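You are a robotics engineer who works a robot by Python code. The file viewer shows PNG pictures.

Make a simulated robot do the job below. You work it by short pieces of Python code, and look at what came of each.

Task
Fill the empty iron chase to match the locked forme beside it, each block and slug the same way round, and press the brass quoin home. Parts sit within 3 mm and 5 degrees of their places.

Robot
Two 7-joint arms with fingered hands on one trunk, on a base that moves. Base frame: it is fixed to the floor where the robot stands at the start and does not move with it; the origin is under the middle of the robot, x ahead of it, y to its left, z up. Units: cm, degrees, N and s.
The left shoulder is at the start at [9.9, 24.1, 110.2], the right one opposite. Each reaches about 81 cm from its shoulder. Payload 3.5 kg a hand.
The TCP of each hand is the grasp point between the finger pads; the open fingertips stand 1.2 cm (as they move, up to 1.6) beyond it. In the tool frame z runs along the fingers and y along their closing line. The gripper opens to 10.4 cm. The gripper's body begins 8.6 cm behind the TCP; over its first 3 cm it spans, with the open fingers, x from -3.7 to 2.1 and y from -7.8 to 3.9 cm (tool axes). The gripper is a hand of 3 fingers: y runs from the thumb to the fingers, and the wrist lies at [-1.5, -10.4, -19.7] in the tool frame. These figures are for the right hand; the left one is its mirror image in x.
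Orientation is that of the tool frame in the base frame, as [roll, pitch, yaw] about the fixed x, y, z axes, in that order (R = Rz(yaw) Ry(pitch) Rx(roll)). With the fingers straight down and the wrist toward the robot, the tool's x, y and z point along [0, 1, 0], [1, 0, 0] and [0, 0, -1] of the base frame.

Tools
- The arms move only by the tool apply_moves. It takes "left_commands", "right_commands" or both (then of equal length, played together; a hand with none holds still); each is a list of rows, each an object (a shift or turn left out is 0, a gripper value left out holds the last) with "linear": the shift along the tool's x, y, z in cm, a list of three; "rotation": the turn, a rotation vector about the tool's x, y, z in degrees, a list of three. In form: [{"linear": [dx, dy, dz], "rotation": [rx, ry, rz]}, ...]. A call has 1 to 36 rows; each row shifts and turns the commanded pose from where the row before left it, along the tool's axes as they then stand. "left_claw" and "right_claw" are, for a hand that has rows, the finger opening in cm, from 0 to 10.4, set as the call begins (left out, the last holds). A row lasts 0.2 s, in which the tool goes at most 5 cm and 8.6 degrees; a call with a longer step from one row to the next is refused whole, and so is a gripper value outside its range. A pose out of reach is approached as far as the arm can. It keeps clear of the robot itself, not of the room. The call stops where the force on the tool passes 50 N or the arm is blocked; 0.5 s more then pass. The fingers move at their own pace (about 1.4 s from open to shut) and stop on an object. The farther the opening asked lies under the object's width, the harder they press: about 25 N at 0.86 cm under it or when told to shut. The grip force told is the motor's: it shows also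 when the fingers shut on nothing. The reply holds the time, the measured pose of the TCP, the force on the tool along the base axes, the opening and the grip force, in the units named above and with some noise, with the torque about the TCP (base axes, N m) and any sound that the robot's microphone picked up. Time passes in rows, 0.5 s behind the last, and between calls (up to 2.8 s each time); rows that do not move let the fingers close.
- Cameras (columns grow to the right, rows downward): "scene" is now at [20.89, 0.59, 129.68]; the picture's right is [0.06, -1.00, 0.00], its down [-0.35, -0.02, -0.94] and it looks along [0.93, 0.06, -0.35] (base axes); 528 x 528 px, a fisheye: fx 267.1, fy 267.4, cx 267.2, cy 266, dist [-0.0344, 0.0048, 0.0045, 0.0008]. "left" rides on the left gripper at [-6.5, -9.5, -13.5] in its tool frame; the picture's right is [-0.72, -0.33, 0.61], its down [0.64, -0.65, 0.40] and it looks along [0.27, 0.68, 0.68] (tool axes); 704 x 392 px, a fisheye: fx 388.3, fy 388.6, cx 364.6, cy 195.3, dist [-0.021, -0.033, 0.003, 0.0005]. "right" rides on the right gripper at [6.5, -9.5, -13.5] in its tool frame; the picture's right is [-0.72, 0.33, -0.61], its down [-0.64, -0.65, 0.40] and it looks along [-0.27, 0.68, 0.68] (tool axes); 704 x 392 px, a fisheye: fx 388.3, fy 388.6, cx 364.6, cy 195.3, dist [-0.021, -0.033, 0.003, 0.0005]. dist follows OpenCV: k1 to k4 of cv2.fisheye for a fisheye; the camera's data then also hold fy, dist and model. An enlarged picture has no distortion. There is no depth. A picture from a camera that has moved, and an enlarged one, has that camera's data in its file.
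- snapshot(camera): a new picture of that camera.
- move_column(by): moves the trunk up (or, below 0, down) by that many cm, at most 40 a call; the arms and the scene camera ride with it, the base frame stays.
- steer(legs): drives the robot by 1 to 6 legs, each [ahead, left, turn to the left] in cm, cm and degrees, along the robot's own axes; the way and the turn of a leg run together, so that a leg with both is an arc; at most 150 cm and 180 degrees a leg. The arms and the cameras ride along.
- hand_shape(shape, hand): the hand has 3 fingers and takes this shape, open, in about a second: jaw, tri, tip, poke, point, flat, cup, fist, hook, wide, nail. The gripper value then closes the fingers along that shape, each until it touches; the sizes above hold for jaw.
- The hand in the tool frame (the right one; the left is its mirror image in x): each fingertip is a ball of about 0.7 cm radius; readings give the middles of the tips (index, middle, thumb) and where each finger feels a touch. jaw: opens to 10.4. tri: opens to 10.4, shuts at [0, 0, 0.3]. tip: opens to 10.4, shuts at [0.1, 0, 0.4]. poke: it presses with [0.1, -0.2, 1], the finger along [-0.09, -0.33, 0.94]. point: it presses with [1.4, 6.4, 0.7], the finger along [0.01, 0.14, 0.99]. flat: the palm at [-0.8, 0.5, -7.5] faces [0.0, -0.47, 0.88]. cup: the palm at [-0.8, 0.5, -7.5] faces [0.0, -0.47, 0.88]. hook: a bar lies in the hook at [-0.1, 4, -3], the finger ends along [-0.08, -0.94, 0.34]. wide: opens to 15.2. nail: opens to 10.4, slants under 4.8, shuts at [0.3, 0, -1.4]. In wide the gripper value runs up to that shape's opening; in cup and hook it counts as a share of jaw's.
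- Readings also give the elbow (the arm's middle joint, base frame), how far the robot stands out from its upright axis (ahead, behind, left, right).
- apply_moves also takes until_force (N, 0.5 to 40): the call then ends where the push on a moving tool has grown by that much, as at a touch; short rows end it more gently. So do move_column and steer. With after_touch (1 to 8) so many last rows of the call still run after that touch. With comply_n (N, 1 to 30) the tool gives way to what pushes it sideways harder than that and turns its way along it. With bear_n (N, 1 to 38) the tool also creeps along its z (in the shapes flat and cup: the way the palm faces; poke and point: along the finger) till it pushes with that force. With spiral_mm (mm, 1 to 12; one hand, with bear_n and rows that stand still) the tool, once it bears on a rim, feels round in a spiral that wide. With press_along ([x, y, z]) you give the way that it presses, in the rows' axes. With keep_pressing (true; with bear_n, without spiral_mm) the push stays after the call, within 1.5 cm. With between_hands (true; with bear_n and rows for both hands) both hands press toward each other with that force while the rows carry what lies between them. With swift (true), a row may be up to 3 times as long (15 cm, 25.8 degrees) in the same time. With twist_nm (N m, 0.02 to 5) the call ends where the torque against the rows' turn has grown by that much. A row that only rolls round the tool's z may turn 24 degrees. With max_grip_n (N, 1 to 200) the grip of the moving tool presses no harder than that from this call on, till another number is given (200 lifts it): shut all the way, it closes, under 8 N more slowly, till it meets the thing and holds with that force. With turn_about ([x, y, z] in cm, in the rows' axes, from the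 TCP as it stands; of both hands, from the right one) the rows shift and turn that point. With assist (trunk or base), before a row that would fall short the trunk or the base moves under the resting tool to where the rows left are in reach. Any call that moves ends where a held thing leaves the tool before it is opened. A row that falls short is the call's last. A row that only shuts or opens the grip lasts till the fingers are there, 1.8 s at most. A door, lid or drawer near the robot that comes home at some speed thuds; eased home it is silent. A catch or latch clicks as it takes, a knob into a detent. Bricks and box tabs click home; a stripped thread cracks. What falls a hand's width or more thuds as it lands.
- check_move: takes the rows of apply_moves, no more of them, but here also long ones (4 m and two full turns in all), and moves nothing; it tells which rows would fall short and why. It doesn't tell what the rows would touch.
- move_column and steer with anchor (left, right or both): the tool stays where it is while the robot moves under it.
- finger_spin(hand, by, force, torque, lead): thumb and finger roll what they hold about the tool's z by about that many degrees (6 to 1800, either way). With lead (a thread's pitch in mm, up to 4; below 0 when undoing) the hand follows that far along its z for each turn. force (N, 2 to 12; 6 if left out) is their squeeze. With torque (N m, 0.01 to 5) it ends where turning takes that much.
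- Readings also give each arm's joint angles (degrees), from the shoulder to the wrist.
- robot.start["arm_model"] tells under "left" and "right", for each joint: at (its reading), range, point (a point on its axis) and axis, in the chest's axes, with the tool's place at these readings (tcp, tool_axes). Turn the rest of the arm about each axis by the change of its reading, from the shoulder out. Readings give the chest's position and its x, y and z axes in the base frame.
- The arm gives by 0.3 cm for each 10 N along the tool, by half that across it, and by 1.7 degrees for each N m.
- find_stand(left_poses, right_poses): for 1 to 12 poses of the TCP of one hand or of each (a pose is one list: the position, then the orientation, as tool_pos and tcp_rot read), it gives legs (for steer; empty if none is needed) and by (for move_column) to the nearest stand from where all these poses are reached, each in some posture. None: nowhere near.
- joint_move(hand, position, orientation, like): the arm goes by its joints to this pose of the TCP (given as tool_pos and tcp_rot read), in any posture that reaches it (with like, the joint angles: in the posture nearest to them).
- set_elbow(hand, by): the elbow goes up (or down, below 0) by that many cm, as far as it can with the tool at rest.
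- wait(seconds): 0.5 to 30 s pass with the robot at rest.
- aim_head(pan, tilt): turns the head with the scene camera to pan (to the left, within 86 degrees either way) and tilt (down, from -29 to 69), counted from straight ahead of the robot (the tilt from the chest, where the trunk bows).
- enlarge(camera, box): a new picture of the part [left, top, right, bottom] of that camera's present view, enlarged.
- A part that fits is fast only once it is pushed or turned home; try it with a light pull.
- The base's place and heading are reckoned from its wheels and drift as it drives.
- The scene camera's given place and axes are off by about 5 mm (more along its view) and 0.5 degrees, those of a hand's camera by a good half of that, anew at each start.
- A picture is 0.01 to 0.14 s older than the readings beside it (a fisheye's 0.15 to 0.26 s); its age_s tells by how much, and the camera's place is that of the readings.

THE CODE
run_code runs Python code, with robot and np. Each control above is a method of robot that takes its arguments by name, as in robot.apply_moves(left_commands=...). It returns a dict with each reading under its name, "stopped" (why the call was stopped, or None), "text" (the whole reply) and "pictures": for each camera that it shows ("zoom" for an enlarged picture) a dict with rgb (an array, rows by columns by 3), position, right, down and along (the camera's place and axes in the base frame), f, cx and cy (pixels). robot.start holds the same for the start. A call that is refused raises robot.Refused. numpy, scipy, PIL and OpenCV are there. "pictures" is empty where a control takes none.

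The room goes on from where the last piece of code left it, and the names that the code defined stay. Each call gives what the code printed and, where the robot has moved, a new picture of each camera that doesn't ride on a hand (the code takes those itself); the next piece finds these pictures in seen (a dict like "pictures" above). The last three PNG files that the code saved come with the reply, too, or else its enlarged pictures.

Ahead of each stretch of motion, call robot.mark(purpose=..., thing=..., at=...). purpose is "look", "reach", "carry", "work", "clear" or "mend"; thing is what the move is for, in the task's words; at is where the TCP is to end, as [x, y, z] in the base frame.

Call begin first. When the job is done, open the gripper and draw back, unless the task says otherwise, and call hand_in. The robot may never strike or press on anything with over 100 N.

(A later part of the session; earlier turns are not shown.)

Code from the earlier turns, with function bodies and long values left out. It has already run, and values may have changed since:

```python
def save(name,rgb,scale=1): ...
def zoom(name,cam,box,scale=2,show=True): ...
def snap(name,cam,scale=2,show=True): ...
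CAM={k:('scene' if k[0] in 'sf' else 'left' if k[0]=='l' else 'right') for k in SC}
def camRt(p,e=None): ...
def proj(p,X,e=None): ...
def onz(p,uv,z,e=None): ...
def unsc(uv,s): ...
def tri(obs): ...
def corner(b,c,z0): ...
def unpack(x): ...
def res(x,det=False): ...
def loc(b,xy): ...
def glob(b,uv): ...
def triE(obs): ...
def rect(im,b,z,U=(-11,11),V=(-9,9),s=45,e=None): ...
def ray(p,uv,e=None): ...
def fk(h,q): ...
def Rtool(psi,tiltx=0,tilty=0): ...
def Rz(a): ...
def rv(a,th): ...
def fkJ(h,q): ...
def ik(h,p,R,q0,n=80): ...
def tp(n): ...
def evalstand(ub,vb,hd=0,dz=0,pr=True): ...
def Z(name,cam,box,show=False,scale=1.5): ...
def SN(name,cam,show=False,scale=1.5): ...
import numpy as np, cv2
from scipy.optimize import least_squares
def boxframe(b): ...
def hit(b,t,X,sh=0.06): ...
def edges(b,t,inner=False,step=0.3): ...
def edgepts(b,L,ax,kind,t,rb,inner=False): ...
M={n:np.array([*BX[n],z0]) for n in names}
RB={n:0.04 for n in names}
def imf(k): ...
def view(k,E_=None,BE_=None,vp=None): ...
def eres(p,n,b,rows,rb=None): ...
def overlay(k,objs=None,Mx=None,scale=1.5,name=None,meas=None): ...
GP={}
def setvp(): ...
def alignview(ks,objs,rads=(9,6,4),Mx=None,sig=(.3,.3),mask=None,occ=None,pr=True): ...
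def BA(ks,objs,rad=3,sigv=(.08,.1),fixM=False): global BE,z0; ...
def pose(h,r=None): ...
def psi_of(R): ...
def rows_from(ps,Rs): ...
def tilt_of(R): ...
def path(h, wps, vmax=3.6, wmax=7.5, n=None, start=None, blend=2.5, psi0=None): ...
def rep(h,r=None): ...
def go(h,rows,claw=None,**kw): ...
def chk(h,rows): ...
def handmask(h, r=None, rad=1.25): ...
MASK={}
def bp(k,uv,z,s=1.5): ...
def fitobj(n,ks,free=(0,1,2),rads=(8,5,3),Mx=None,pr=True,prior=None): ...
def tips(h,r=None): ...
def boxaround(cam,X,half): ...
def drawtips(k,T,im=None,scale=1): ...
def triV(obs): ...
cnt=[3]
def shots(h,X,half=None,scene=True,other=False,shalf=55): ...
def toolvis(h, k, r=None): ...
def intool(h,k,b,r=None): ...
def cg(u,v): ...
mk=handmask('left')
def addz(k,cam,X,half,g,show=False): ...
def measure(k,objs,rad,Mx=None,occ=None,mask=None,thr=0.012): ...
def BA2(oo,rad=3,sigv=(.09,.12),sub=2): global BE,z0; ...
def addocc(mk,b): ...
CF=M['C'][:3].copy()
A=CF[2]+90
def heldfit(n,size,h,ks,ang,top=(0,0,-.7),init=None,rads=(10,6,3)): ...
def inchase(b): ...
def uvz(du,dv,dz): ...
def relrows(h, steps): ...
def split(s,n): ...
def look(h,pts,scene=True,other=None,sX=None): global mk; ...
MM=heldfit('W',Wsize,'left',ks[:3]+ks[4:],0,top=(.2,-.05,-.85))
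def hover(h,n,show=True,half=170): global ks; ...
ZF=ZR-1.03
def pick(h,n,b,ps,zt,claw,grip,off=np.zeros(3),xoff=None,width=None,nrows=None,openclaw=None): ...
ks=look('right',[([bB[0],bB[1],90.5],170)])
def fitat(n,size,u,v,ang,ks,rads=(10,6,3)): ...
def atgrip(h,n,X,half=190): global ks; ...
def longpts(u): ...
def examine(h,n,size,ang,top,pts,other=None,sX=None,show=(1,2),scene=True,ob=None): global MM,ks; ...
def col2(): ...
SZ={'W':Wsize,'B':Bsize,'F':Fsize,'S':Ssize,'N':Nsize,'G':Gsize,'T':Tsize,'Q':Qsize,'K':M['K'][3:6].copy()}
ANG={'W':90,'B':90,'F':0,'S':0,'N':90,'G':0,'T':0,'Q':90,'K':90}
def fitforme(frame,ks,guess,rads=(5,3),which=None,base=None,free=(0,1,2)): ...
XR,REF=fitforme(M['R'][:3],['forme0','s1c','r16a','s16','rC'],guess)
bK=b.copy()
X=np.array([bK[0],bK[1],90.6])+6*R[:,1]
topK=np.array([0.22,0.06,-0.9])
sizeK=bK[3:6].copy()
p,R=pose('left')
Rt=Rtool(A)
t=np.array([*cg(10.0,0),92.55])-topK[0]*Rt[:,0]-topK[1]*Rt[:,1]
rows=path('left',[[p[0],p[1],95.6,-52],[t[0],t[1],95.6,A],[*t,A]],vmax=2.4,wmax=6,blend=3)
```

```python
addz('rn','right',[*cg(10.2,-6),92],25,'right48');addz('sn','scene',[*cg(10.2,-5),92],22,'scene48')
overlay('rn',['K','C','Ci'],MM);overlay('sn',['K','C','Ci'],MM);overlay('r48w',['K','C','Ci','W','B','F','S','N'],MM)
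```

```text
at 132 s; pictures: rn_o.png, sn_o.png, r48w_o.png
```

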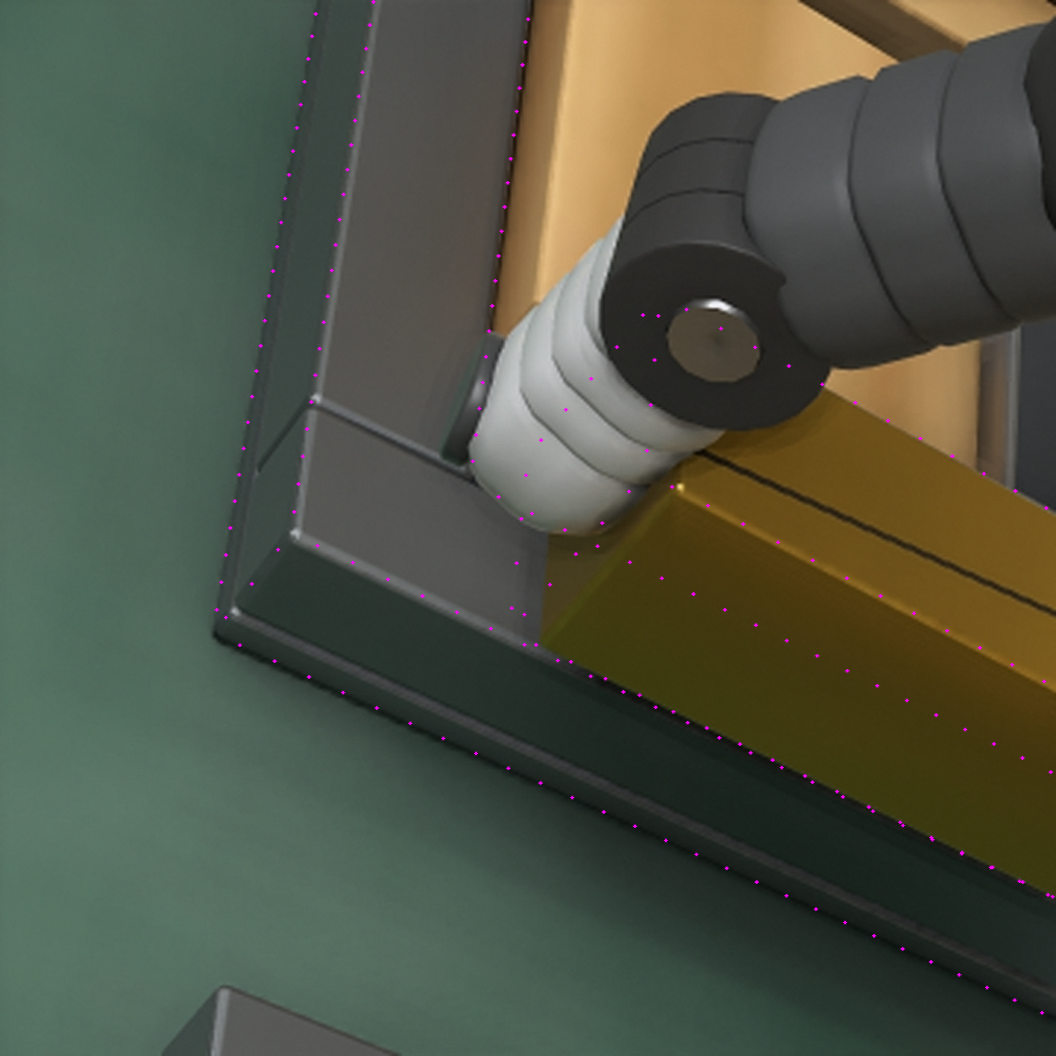

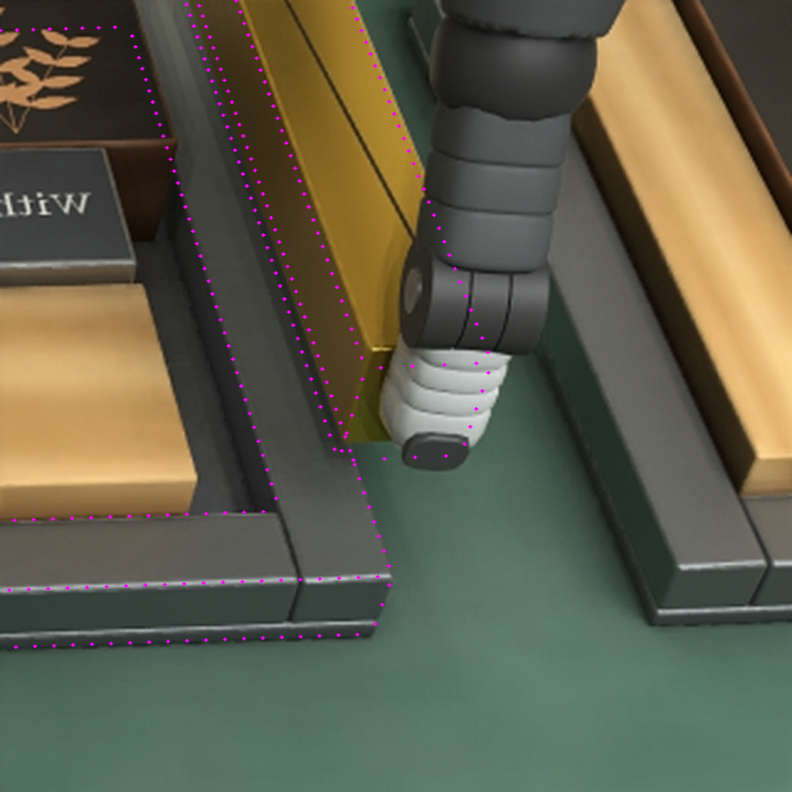

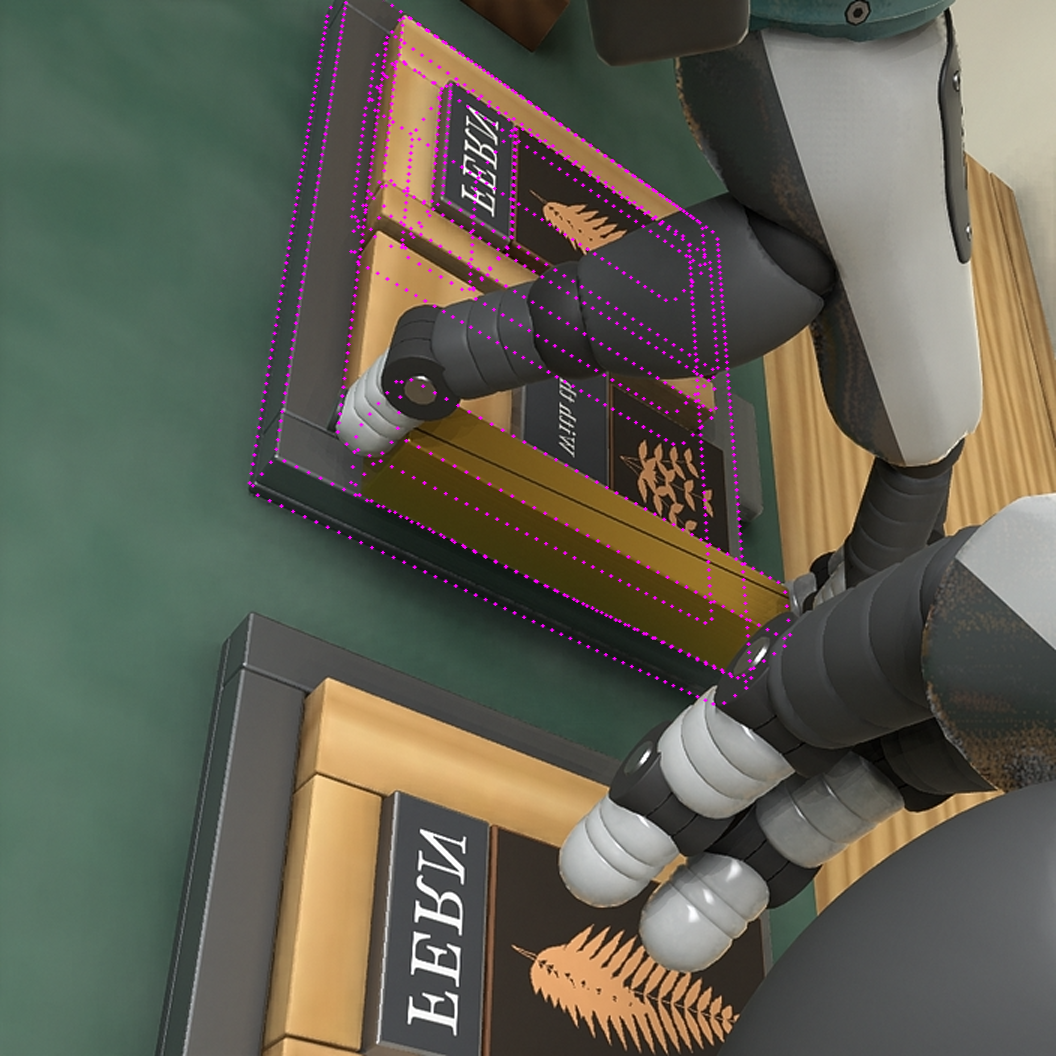

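```python
RF=M['R'][:3]
for n in ('W','B','S'):
    M['r'+n]=np.array([*glob(RF,REF[n][:2]),RF[2]+ANG[n],*SZ[n],ZF]);RB['r'+n]=RB[n]
ob=[o for o in M if o!='Rin']
hk=[k for k in ks if CAM[k]=='left']
for k in ks: MASK[k]=addocc(mk,MM['K'])
GP['left48']=np.zeros(6);setvp()
alignview(hk[:1],['R','rW','rB','rS','C','B','W'],rads=(20,12,6,3),sig=(.15,.08))
for k in ks: MASK[k]=mk
MM=dict(M,K=np.array([*cg(10.3,0.1),A,*sizeK,91.65,0,0]))
fitobj('K',['s48','r48','r48w','rn','sn'],free=(0,1,2,6,7,8),Mx=MM,rads=(8,5,3),prior=[.3,.3,1,.15,1.5,1.5]);inchase(MM['K'])
overlay('l48a',['K','R','rW','rB','C','B'],MM);overlay('rn',['K'],MM);overlay('s48',['K'],MM,scale=2)
```

```text
left48 [-0.1   0.02 -0.02  0.14 -0.32 -0.19] 235 0.36
K ['s48', 'r48', 'r48w', 'rn', 'sn'] [74.04 -6.33 20.85 11.96  1.96  2.09 91.73 -0.28  0.68] 397 0.23
  corner u,v [11.29 -5.9 ] above rim 1.26
  corner u,v [ 9.33 -5.91] above rim 1.26
  corner u,v [11.28  6.05] above rim 1.12
  corner u,v [9.32 6.05] above rim 1.11
  centre [10.3   0.09] angle 0.08
at 132 s; pictures: l48a_o.png, rn_o.png, s48_o.png
```

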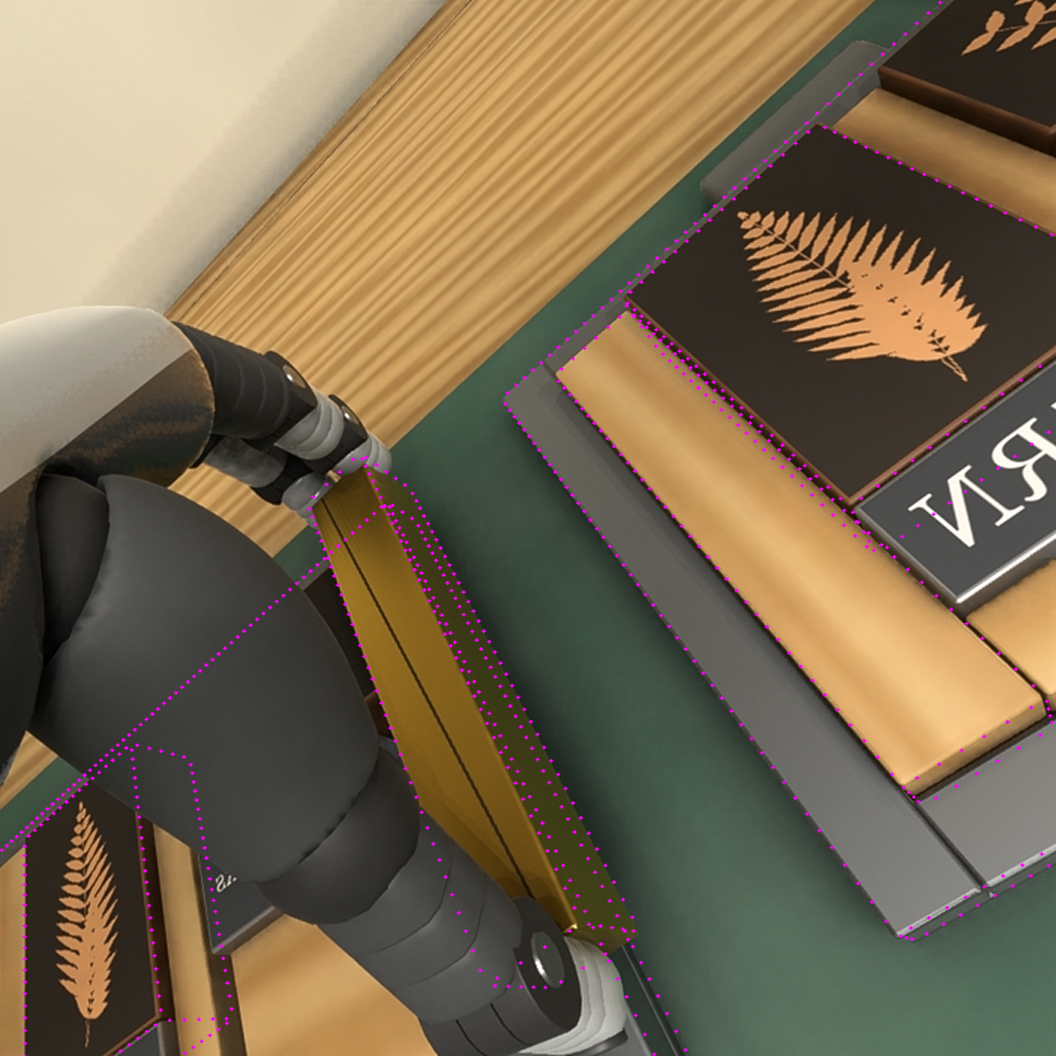

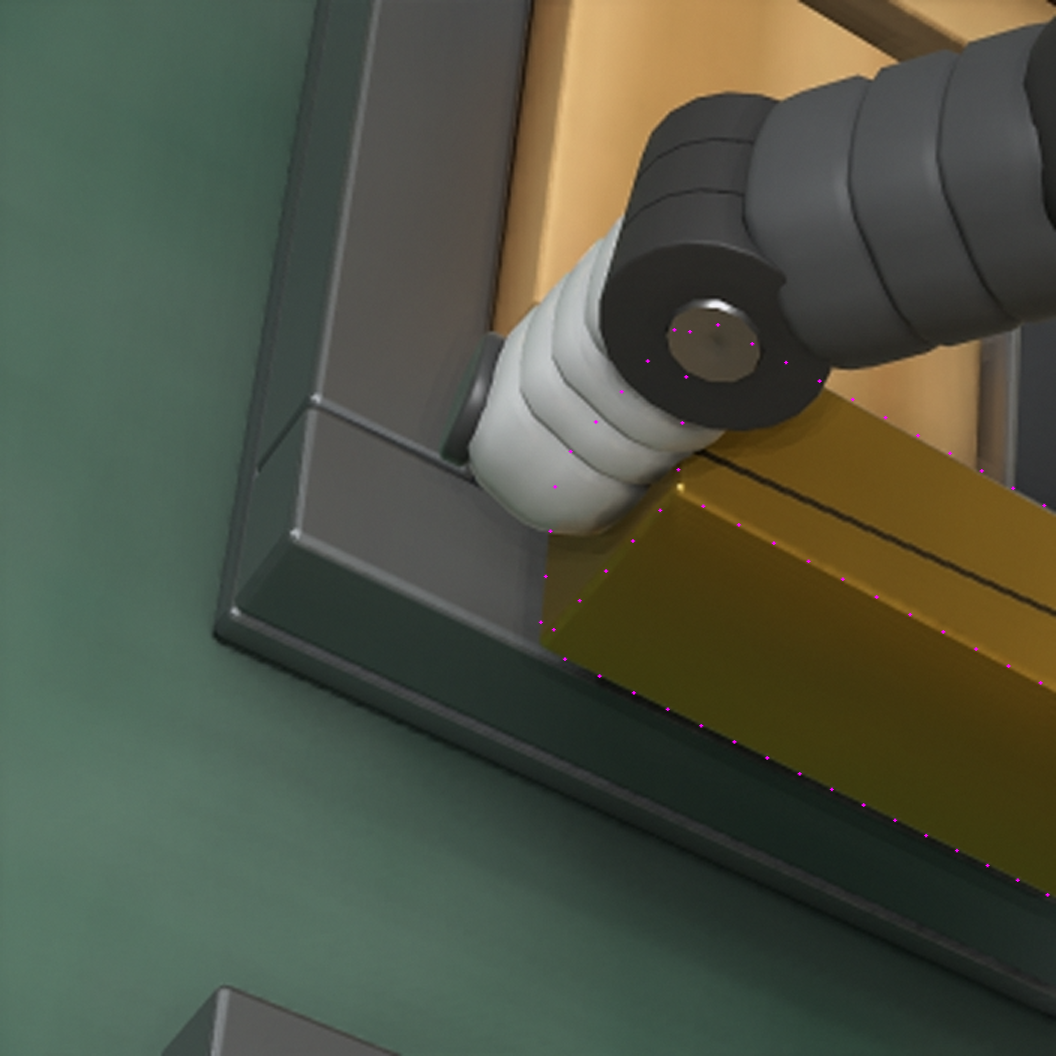

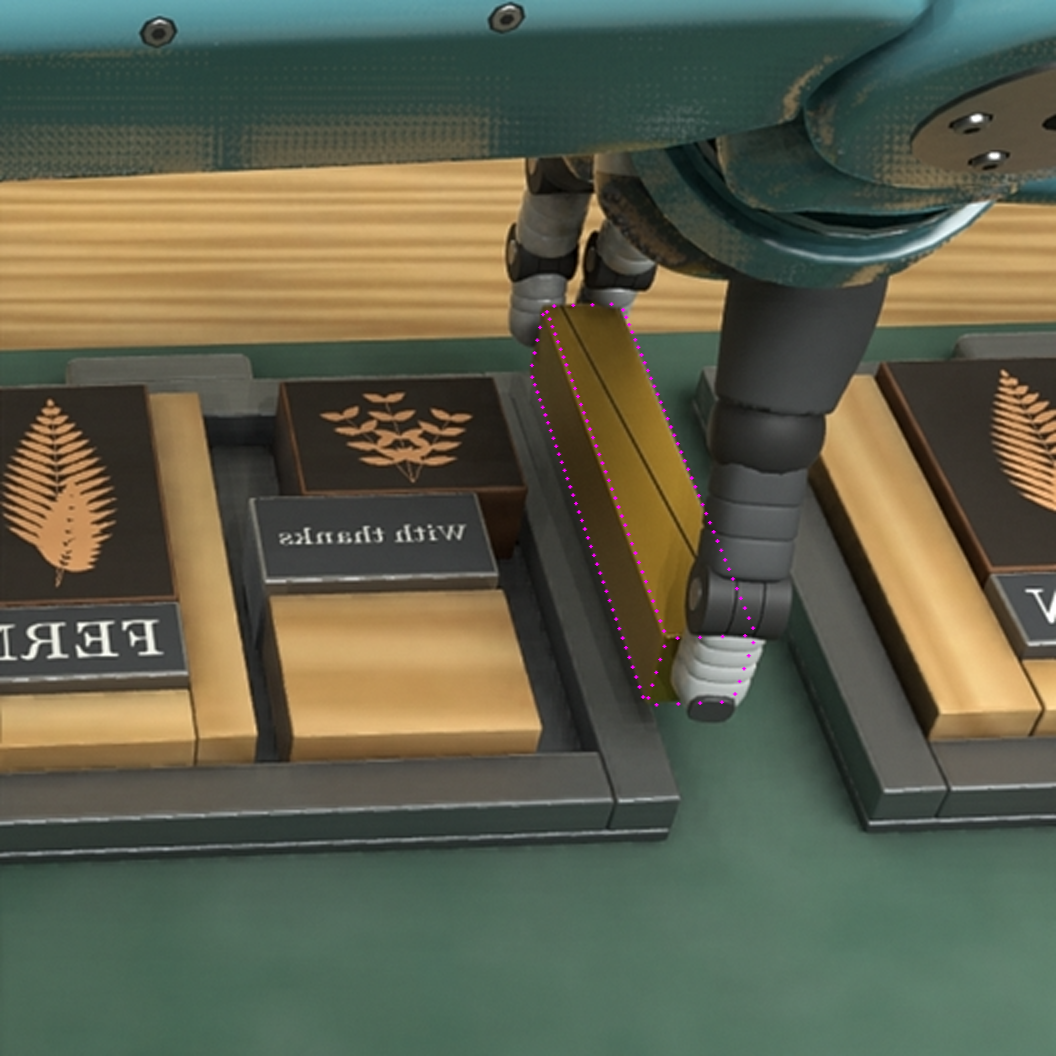

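```python
p,R=pose('left');t=p+uvz(-2.85,-0.09,-0.9)
robot.mark(purpose='carry',thing='brass quoin',at=[float(x) for x in t])
steps=[(-0.1,-0.02,-0.2,-0.15,0,0),(-0.2,-0.03,-0.3,-0.15,0,0),(-0.3,-0.02,-0.27,-0.15,0,0),(-0.3,-0.02,-0.13,-0.1,0,0)]+split((-1.65,0,0),6)+[(-0.18,0,0),(-0.12,0,0)]
r=go('left',relrows('left',steps),until_force=8)
def exK(u,v,z,show=(0,1,2)):
    global ks,MM
    ks=look('left',[([*cg(u+1,0),90.8],195)],scene=True,other='right',sX=[*cg(5,0),91]);i=cnt[0]
    for k,cam,X,half in [(f'r{i}w','right',[*cg(0,0),90.5],130),(f'r{i}n','right',[*cg(u,-6),z],25),(f's{i}n','scene',[*cg(u,-5),z],22),(f's{i}f','scene',[*cg(u,5),z],22),(f'r{i}f','right',[*cg(u,6),z],25)]:
        addz(k,cam,X,half,cam+str(i));ks.append(k)
    K0=np.array([*cg(u,v),A,*sizeK,z,0,0]);ob=[o for o in M if o!='Rin']
    for k in ks: MASK[k]=addocc(mk,K0[:7])
    alignview(ks[:1],['R','rW','rB','rS','C','B','W'],rads=(12,6,3),sig=(.15,.08))
    alignview([k for k in ks if CAM[k]=='scene'],ob,rads=(4,3),sig=(.03,.03));alignview([k for k in ks if CAM[k]=='right'],ob,rads=(5,3),sig=(.08,.05))
    for k in ks: MASK[k]=mk
    MM=dict(M,K=K0);fitobj('K',ks[1:],free=(0,1,2,6,7,8),Mx=MM,rads=(10,6,3),prior=[.3,.3,1,.15,1.5,1.5]);inchase(MM['K']);print(ks)
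    for j in show: overlay(ks[j],['K','Ci'],MM,scale=2 if ks[j][0]=='s' else 1.5)
p1,_=pose('left');d=loc(CF,p1)-loc(CF,p);print(d,p1[2]-p[2])
exK(10.3+d[0],0.09+d[1],91.73+p1[2]-p[2],show=(1,2,4))
```

```text
left t 134.4 stop None pos [72.92 -3.74 91.78] psi 21.0 tilt [-0.5 -0.3] F [0.7, -1.8, 0.7] T [0.03, 0.04, -0.03] open 11.88 grip 20.1 
  tips [[-0.61, 6.51, -0.23], [1.1, 6.37, 0.21], [-0.2, -6.49, -0.08]] q [106.6, -1.6, -92.0, 80.1, 56.5, -89.1, 91.8]
  | left_touch: [[-0.53, 6.0, -0.83], [1.1, 6.0, 0.05], [-0.05, -5.96, -0.79]]
  | left joints allow a turn about the tool's z of: [120.0, -40.0]
[-2.77662111 -0.10185872] -0.9500000000000028
left49 [ 0.12 -0.01  0.11 -0.05 -0.   -0.09] 340 0.08
scene49 [ 0.   -0.03  0.04 -0.   -0.01 -0.01] 814 0.21
right49 [-0.12  0.09 -0.   -0.1   0.01 -0.1 ] 901 0.13
K ['s49', 'r49', 'r49w', 'r49n', 's49n', 's49f', 'r49f'] [72.84 -4.12 20.73 11.96  1.96  2.09 90.68 -7.66 -0.79] 491 0.5
  corner u,v [ 8.91 -6.22] above rim 0.2
  corner u,v [ 6.97 -6.21] above rim -0.06
  corner u,v [8.92 5.74] above rim 0.36
  corner u,v [6.98 5.74] above rim 0.1
  centre [ 7.81 -0.25] angle -0.05
['l49a', 's49', 'r49', 'r49w', 'r49n', 's49n', 's49f', 'r49f']
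at 134 s; pictures: scene, s49_o.png, r49_o.png, r49n_o.png
```

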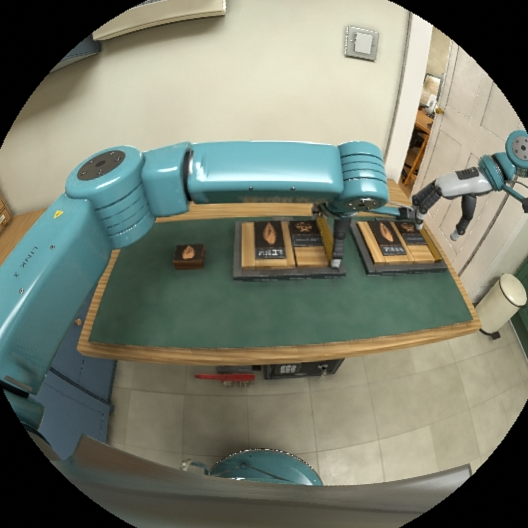

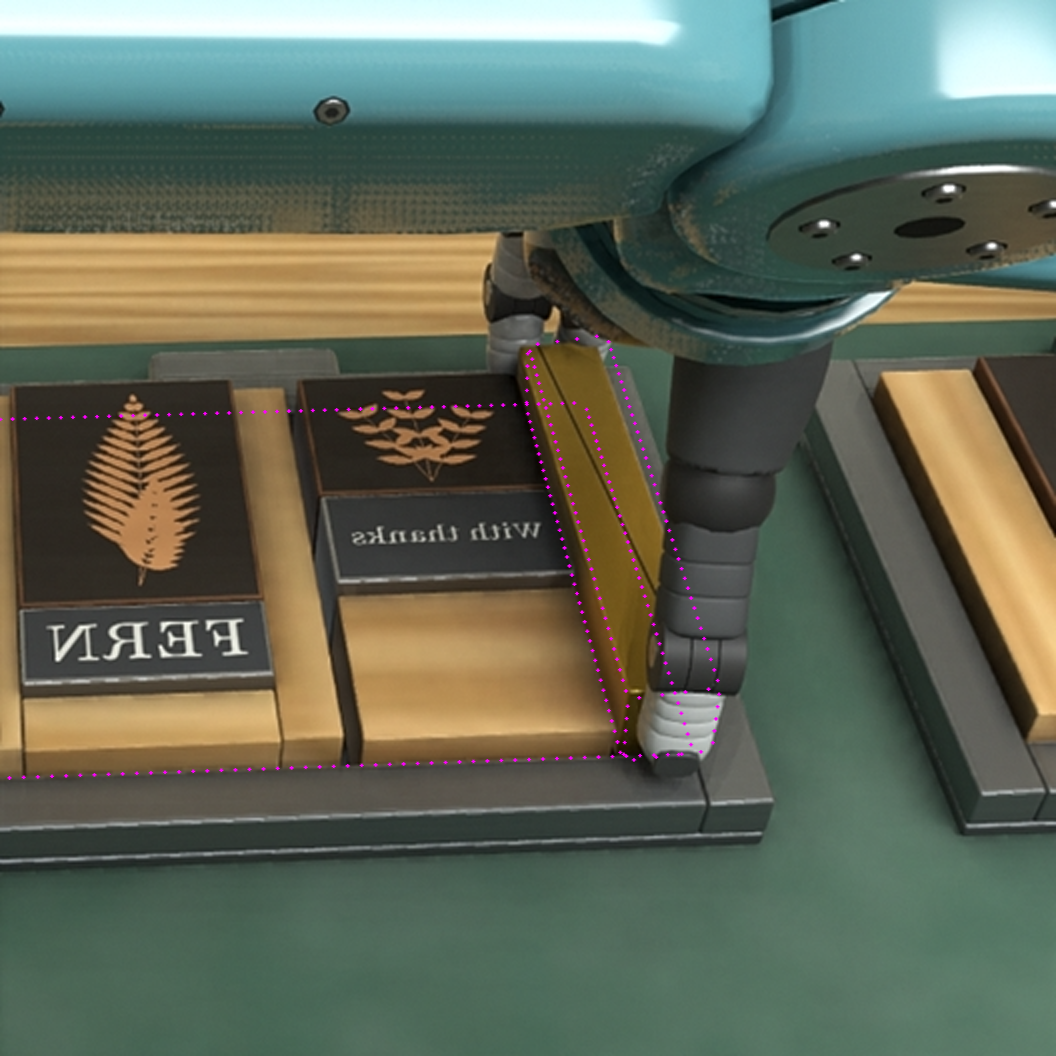

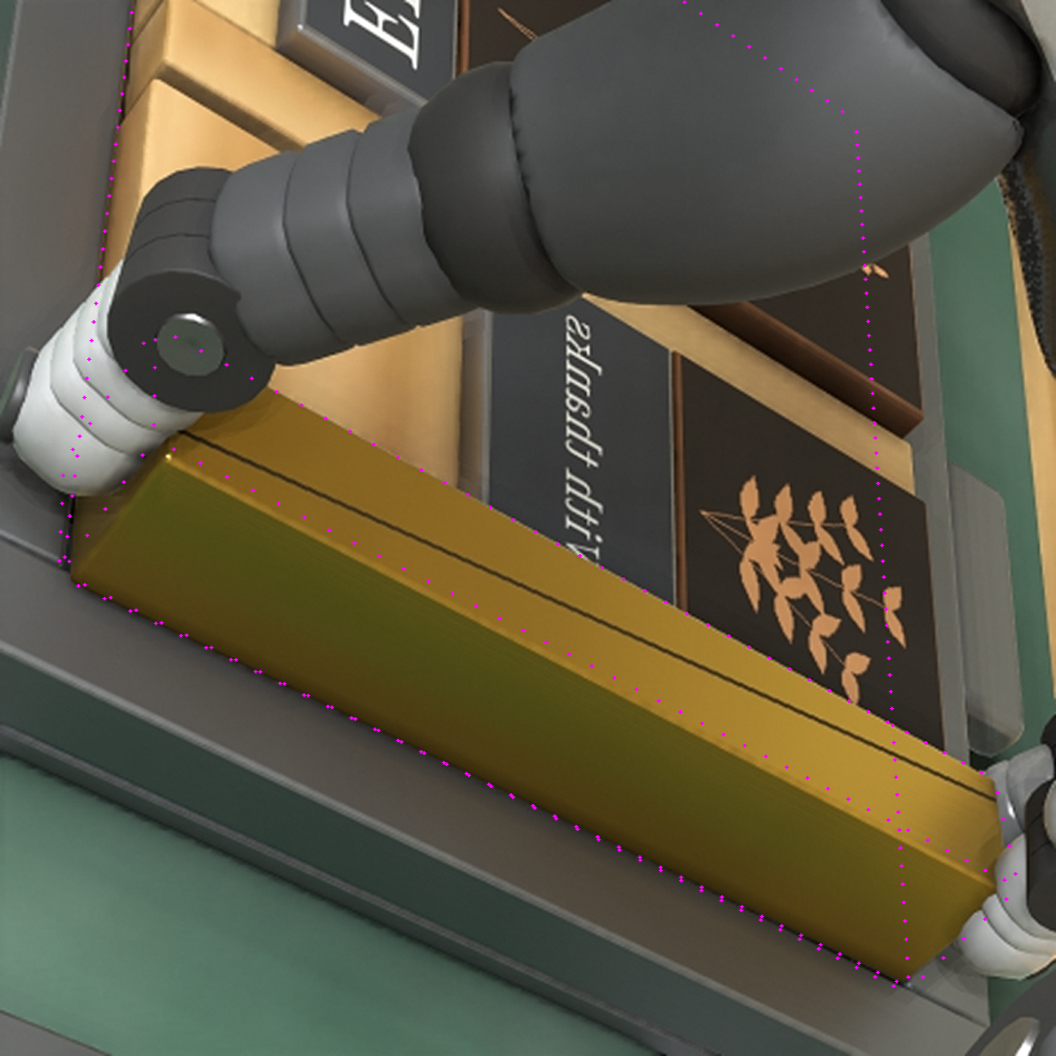

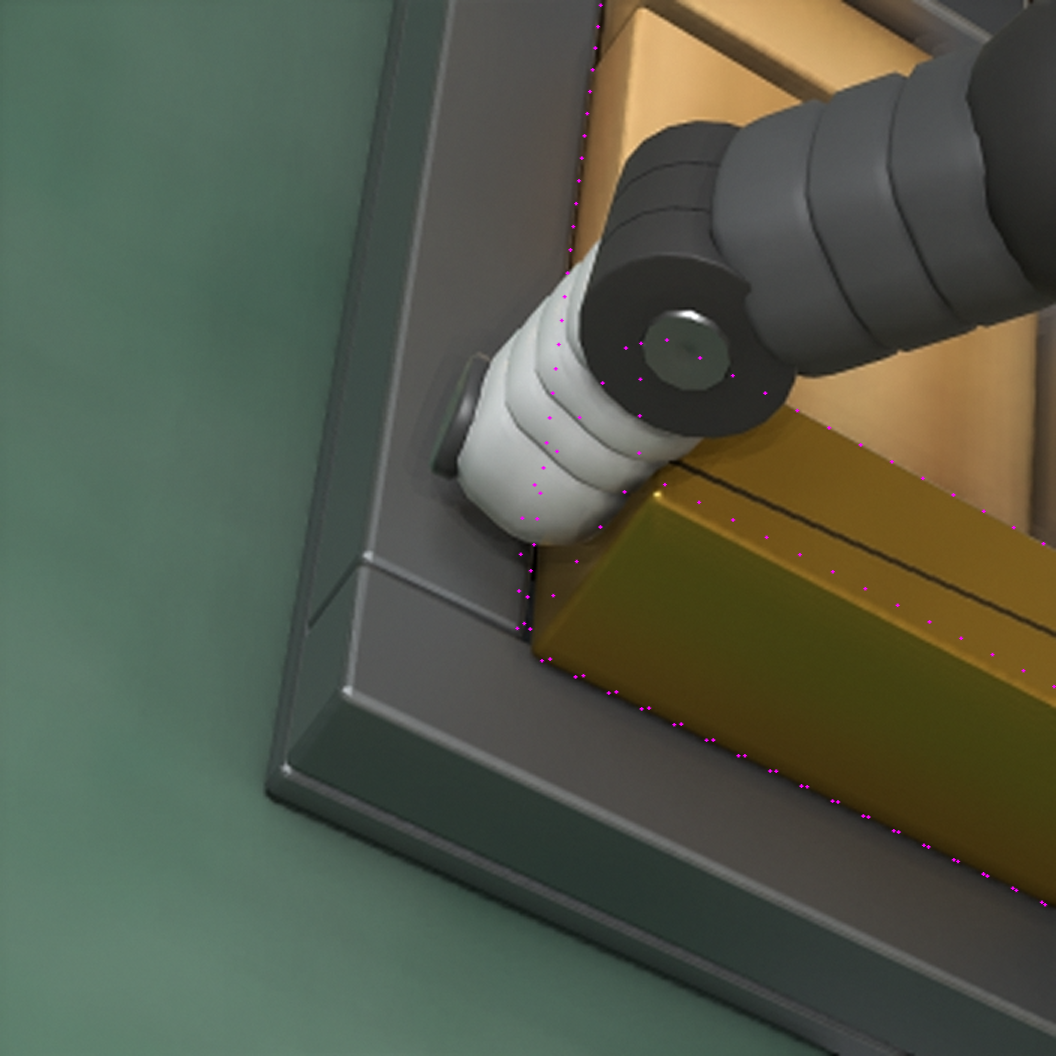

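```python
overlay('s49n',['Ci'],MM,scale=2);overlay('s49f',['Ci'],MM,scale=2);overlay('r49f',['Ci'],MM,scale=1.5)
```

```text
at 134 s; pictures: s49n_o.png, s49f_o.png, r49f_o.png
```

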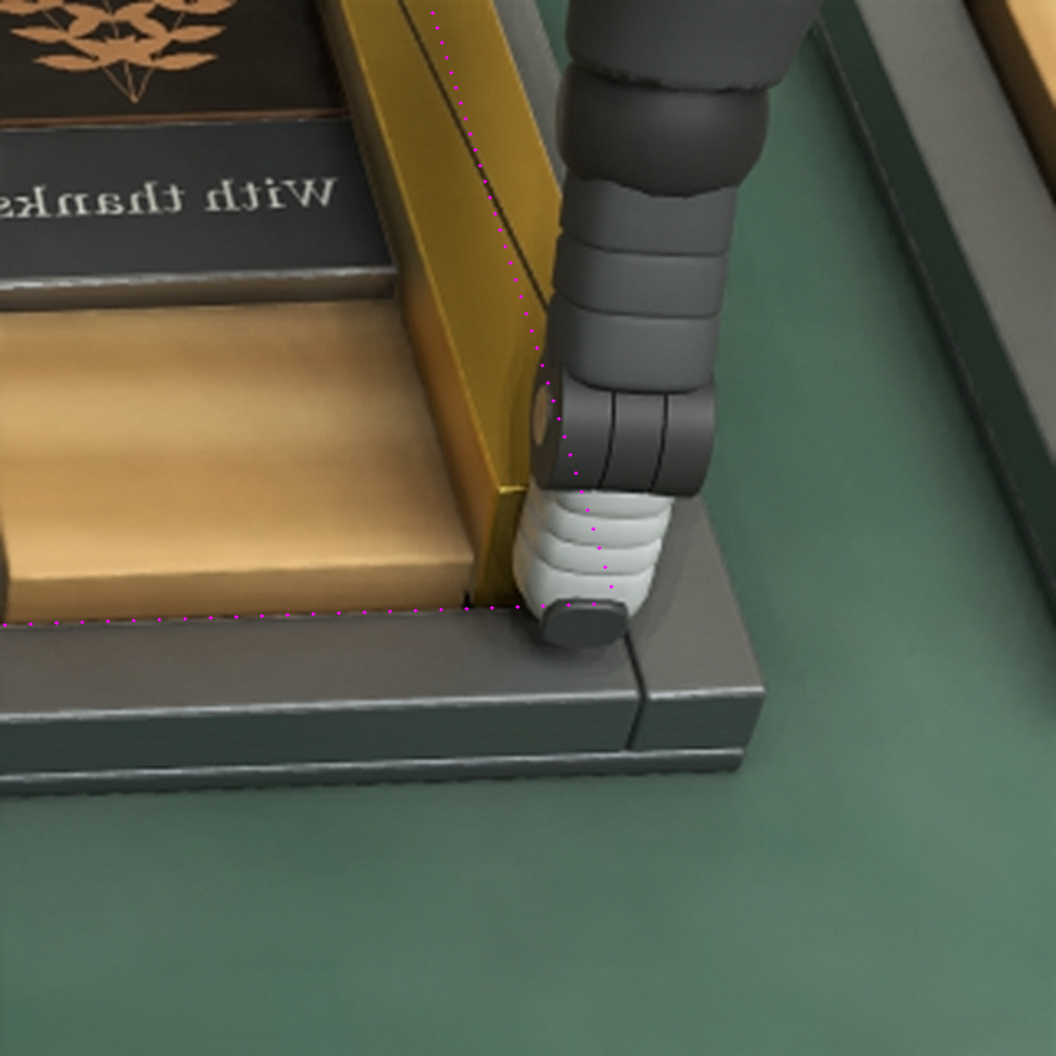

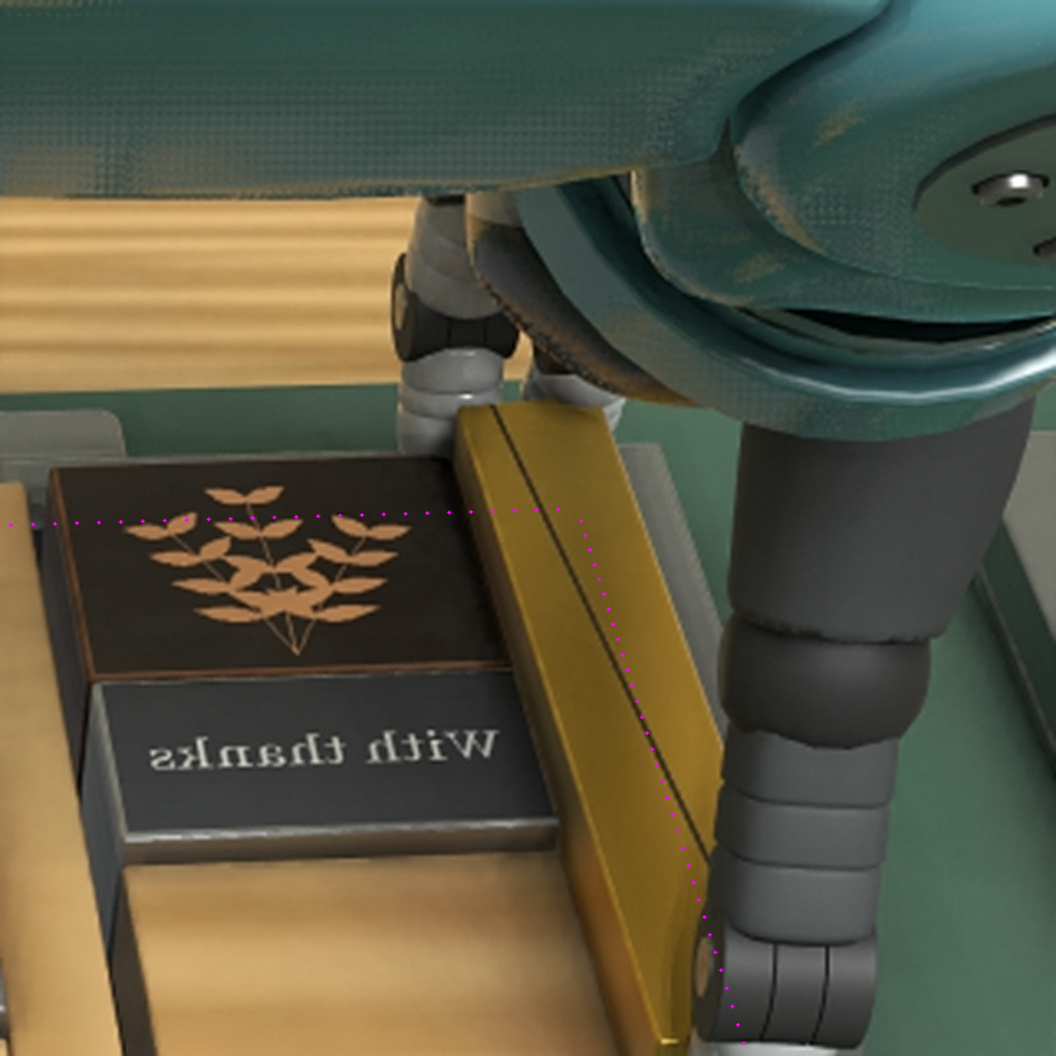

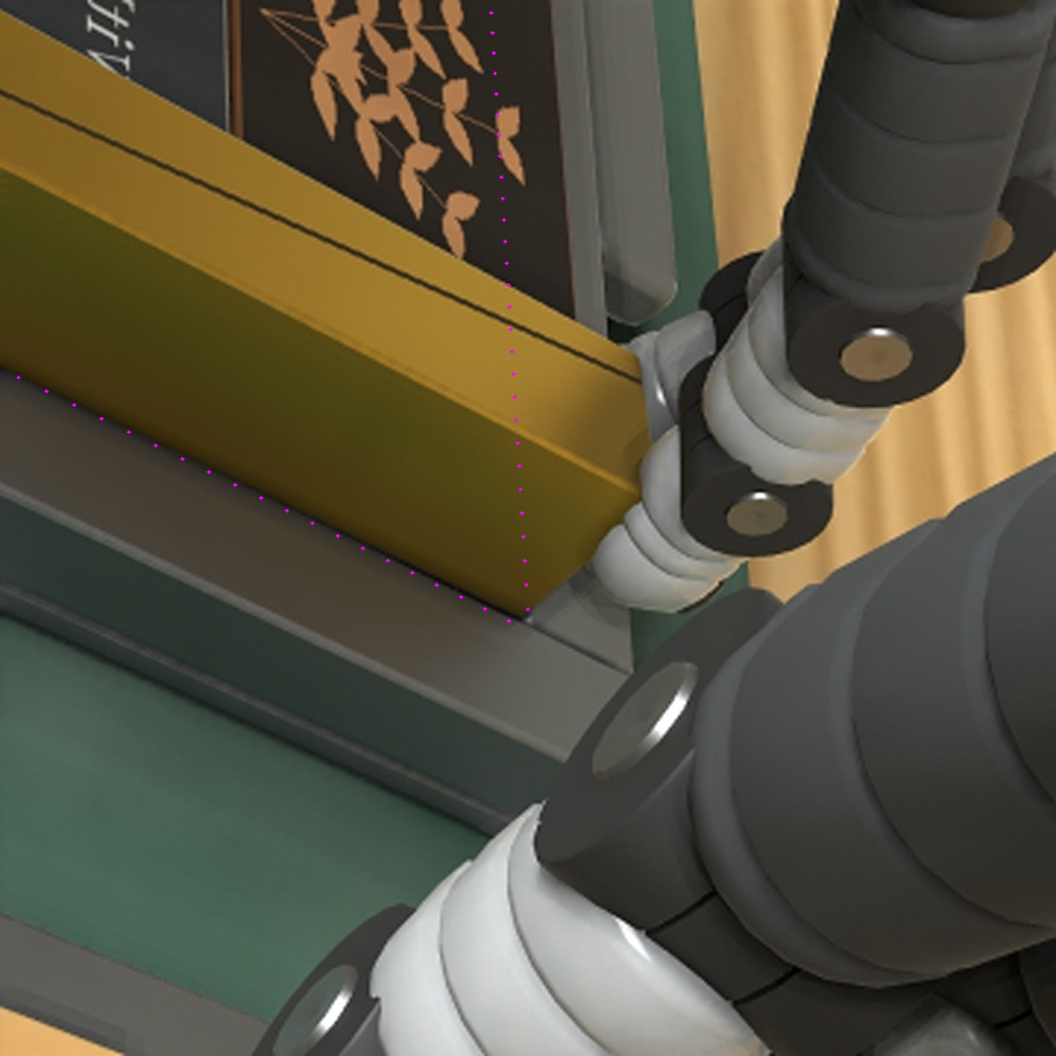

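```python
def cornerK(b,su,sv,sz):
    c,R,hs=boxframe(b);return c+R@(hs*[sv,-su,sz])
def ptfit(b0,obs,lines=(),free=(0,1,2,6,7,8)):
    fr=list(free)
    def f(x):
        b=b0.copy();b[fr]=x;r=[]
        for k,sc,s,px in obs:
            p=view(k);X=cornerK(b,*s);q=proj(p,X[None])[0];d=np.linalg.norm(X-p['position'])
            r+=list((q-((np.array(px)+.5)/sc-.5))*d/p['f']/0.03)
        for k,sc,s1,s2,px in lines:
            p=view(k);X=np.array([cornerK(b,*s1),cornerK(b,*s2)]);q=proj(p,X);d=np.linalg.norm(X.mean(0)-p['position']);t=q[1]-q[0];nn=np.array([-t[1],t[0]])/np.linalg.norm(t)
            r.append(nn@(q[0]-((np.array(px)+.5)/sc-.5))*d/p['f']/0.02)
        return np.array(r)
    s=least_squares(f,b0[fr],loss='soft_l1');b=b0.copy();b[fr]=s.x;print(b.round(2),s.fun.round(1));inchase(b);return b
K0=np.array([*cg(7.6,0),A,*sizeK,90.6,0,0])
obs=[('s49n',2,(-1,-1,1),(499,489)),('s49f',2,(-1,1,1),(459,407)),('s49f',2,(1,1,1),(600,403)),('r49f',1.5,(-1,1,1),(638,353)),('r49n',1.5,(1,-1,1),(657,494)),('r49n',1.5,(1,-1,-1),(529,653))]
lines=[('r49f',1.5,(1,-1,1),(1,1,1),(0,168)),('r49f',1.5,(1,-1,1),(1,1,1),(620,490)),('r49f',1.5,(-1,-1,1),(-1,1,1),(0,14)),('r49f',1.5,(-1,-1,1),(-1,1,1),(600,333)),('r49f',1.5,(1,1,1),(1,1,-1),(560,585)),('r49n',1.5,(-1,-1,1),(-1,1,1),(1050,546)),('s49n',2,(-1,-1,1),(-1,-1,-1),(477,590)),('s49f',2,(1,-1,1),(1,1,1),(720,737))]
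MM['K']=ptfit(K0,obs,lines)
g={'Q':(3.75,-3.83),'T':(3.75,-0.05),'G':(3.75,3.58)}
X2,o2=fitforme(CF,['s49','s49n','s49f','r49','r49w'],g,rads=(6,3))
overlay('r49',['K'],MM);overlay('s49',['K','Q','T','G'],dict(X2,K=MM['K']),scale=2);overlay('l49a',['K','C','Ci'],MM)
```

```text
[72.92 -3.93 21.86 11.96  1.96  2.09 90.52 -1.9   0.48] [-0.2  0.1 -1.6 -0.2 -0.6 -2.8 -0.4  1.1 -2.3  0.7 -2.2  0.8 -0.2  0.1 -2.8  1.3 -0.1 -0.7  0.2  1.5]
  corner u,v [ 8.79 -6.08] above rim 0.06
  corner u,v [ 6.83 -6.12] above rim -0.0
  corner u,v [8.56 5.87] above rim -0.04
  corner u,v [6.6  5.83] above rim -0.1
  centre [ 7.66 -0.12] angle 1.08
Q [ 3.91 -3.83  0.39  0.  ]
T [3.84 0.1  0.36 0.  ]
G [3.83 3.56 0.5  0.  ]
at 134 s; pictures: r49_o.png, s49_o.png, l49a_o.png
```

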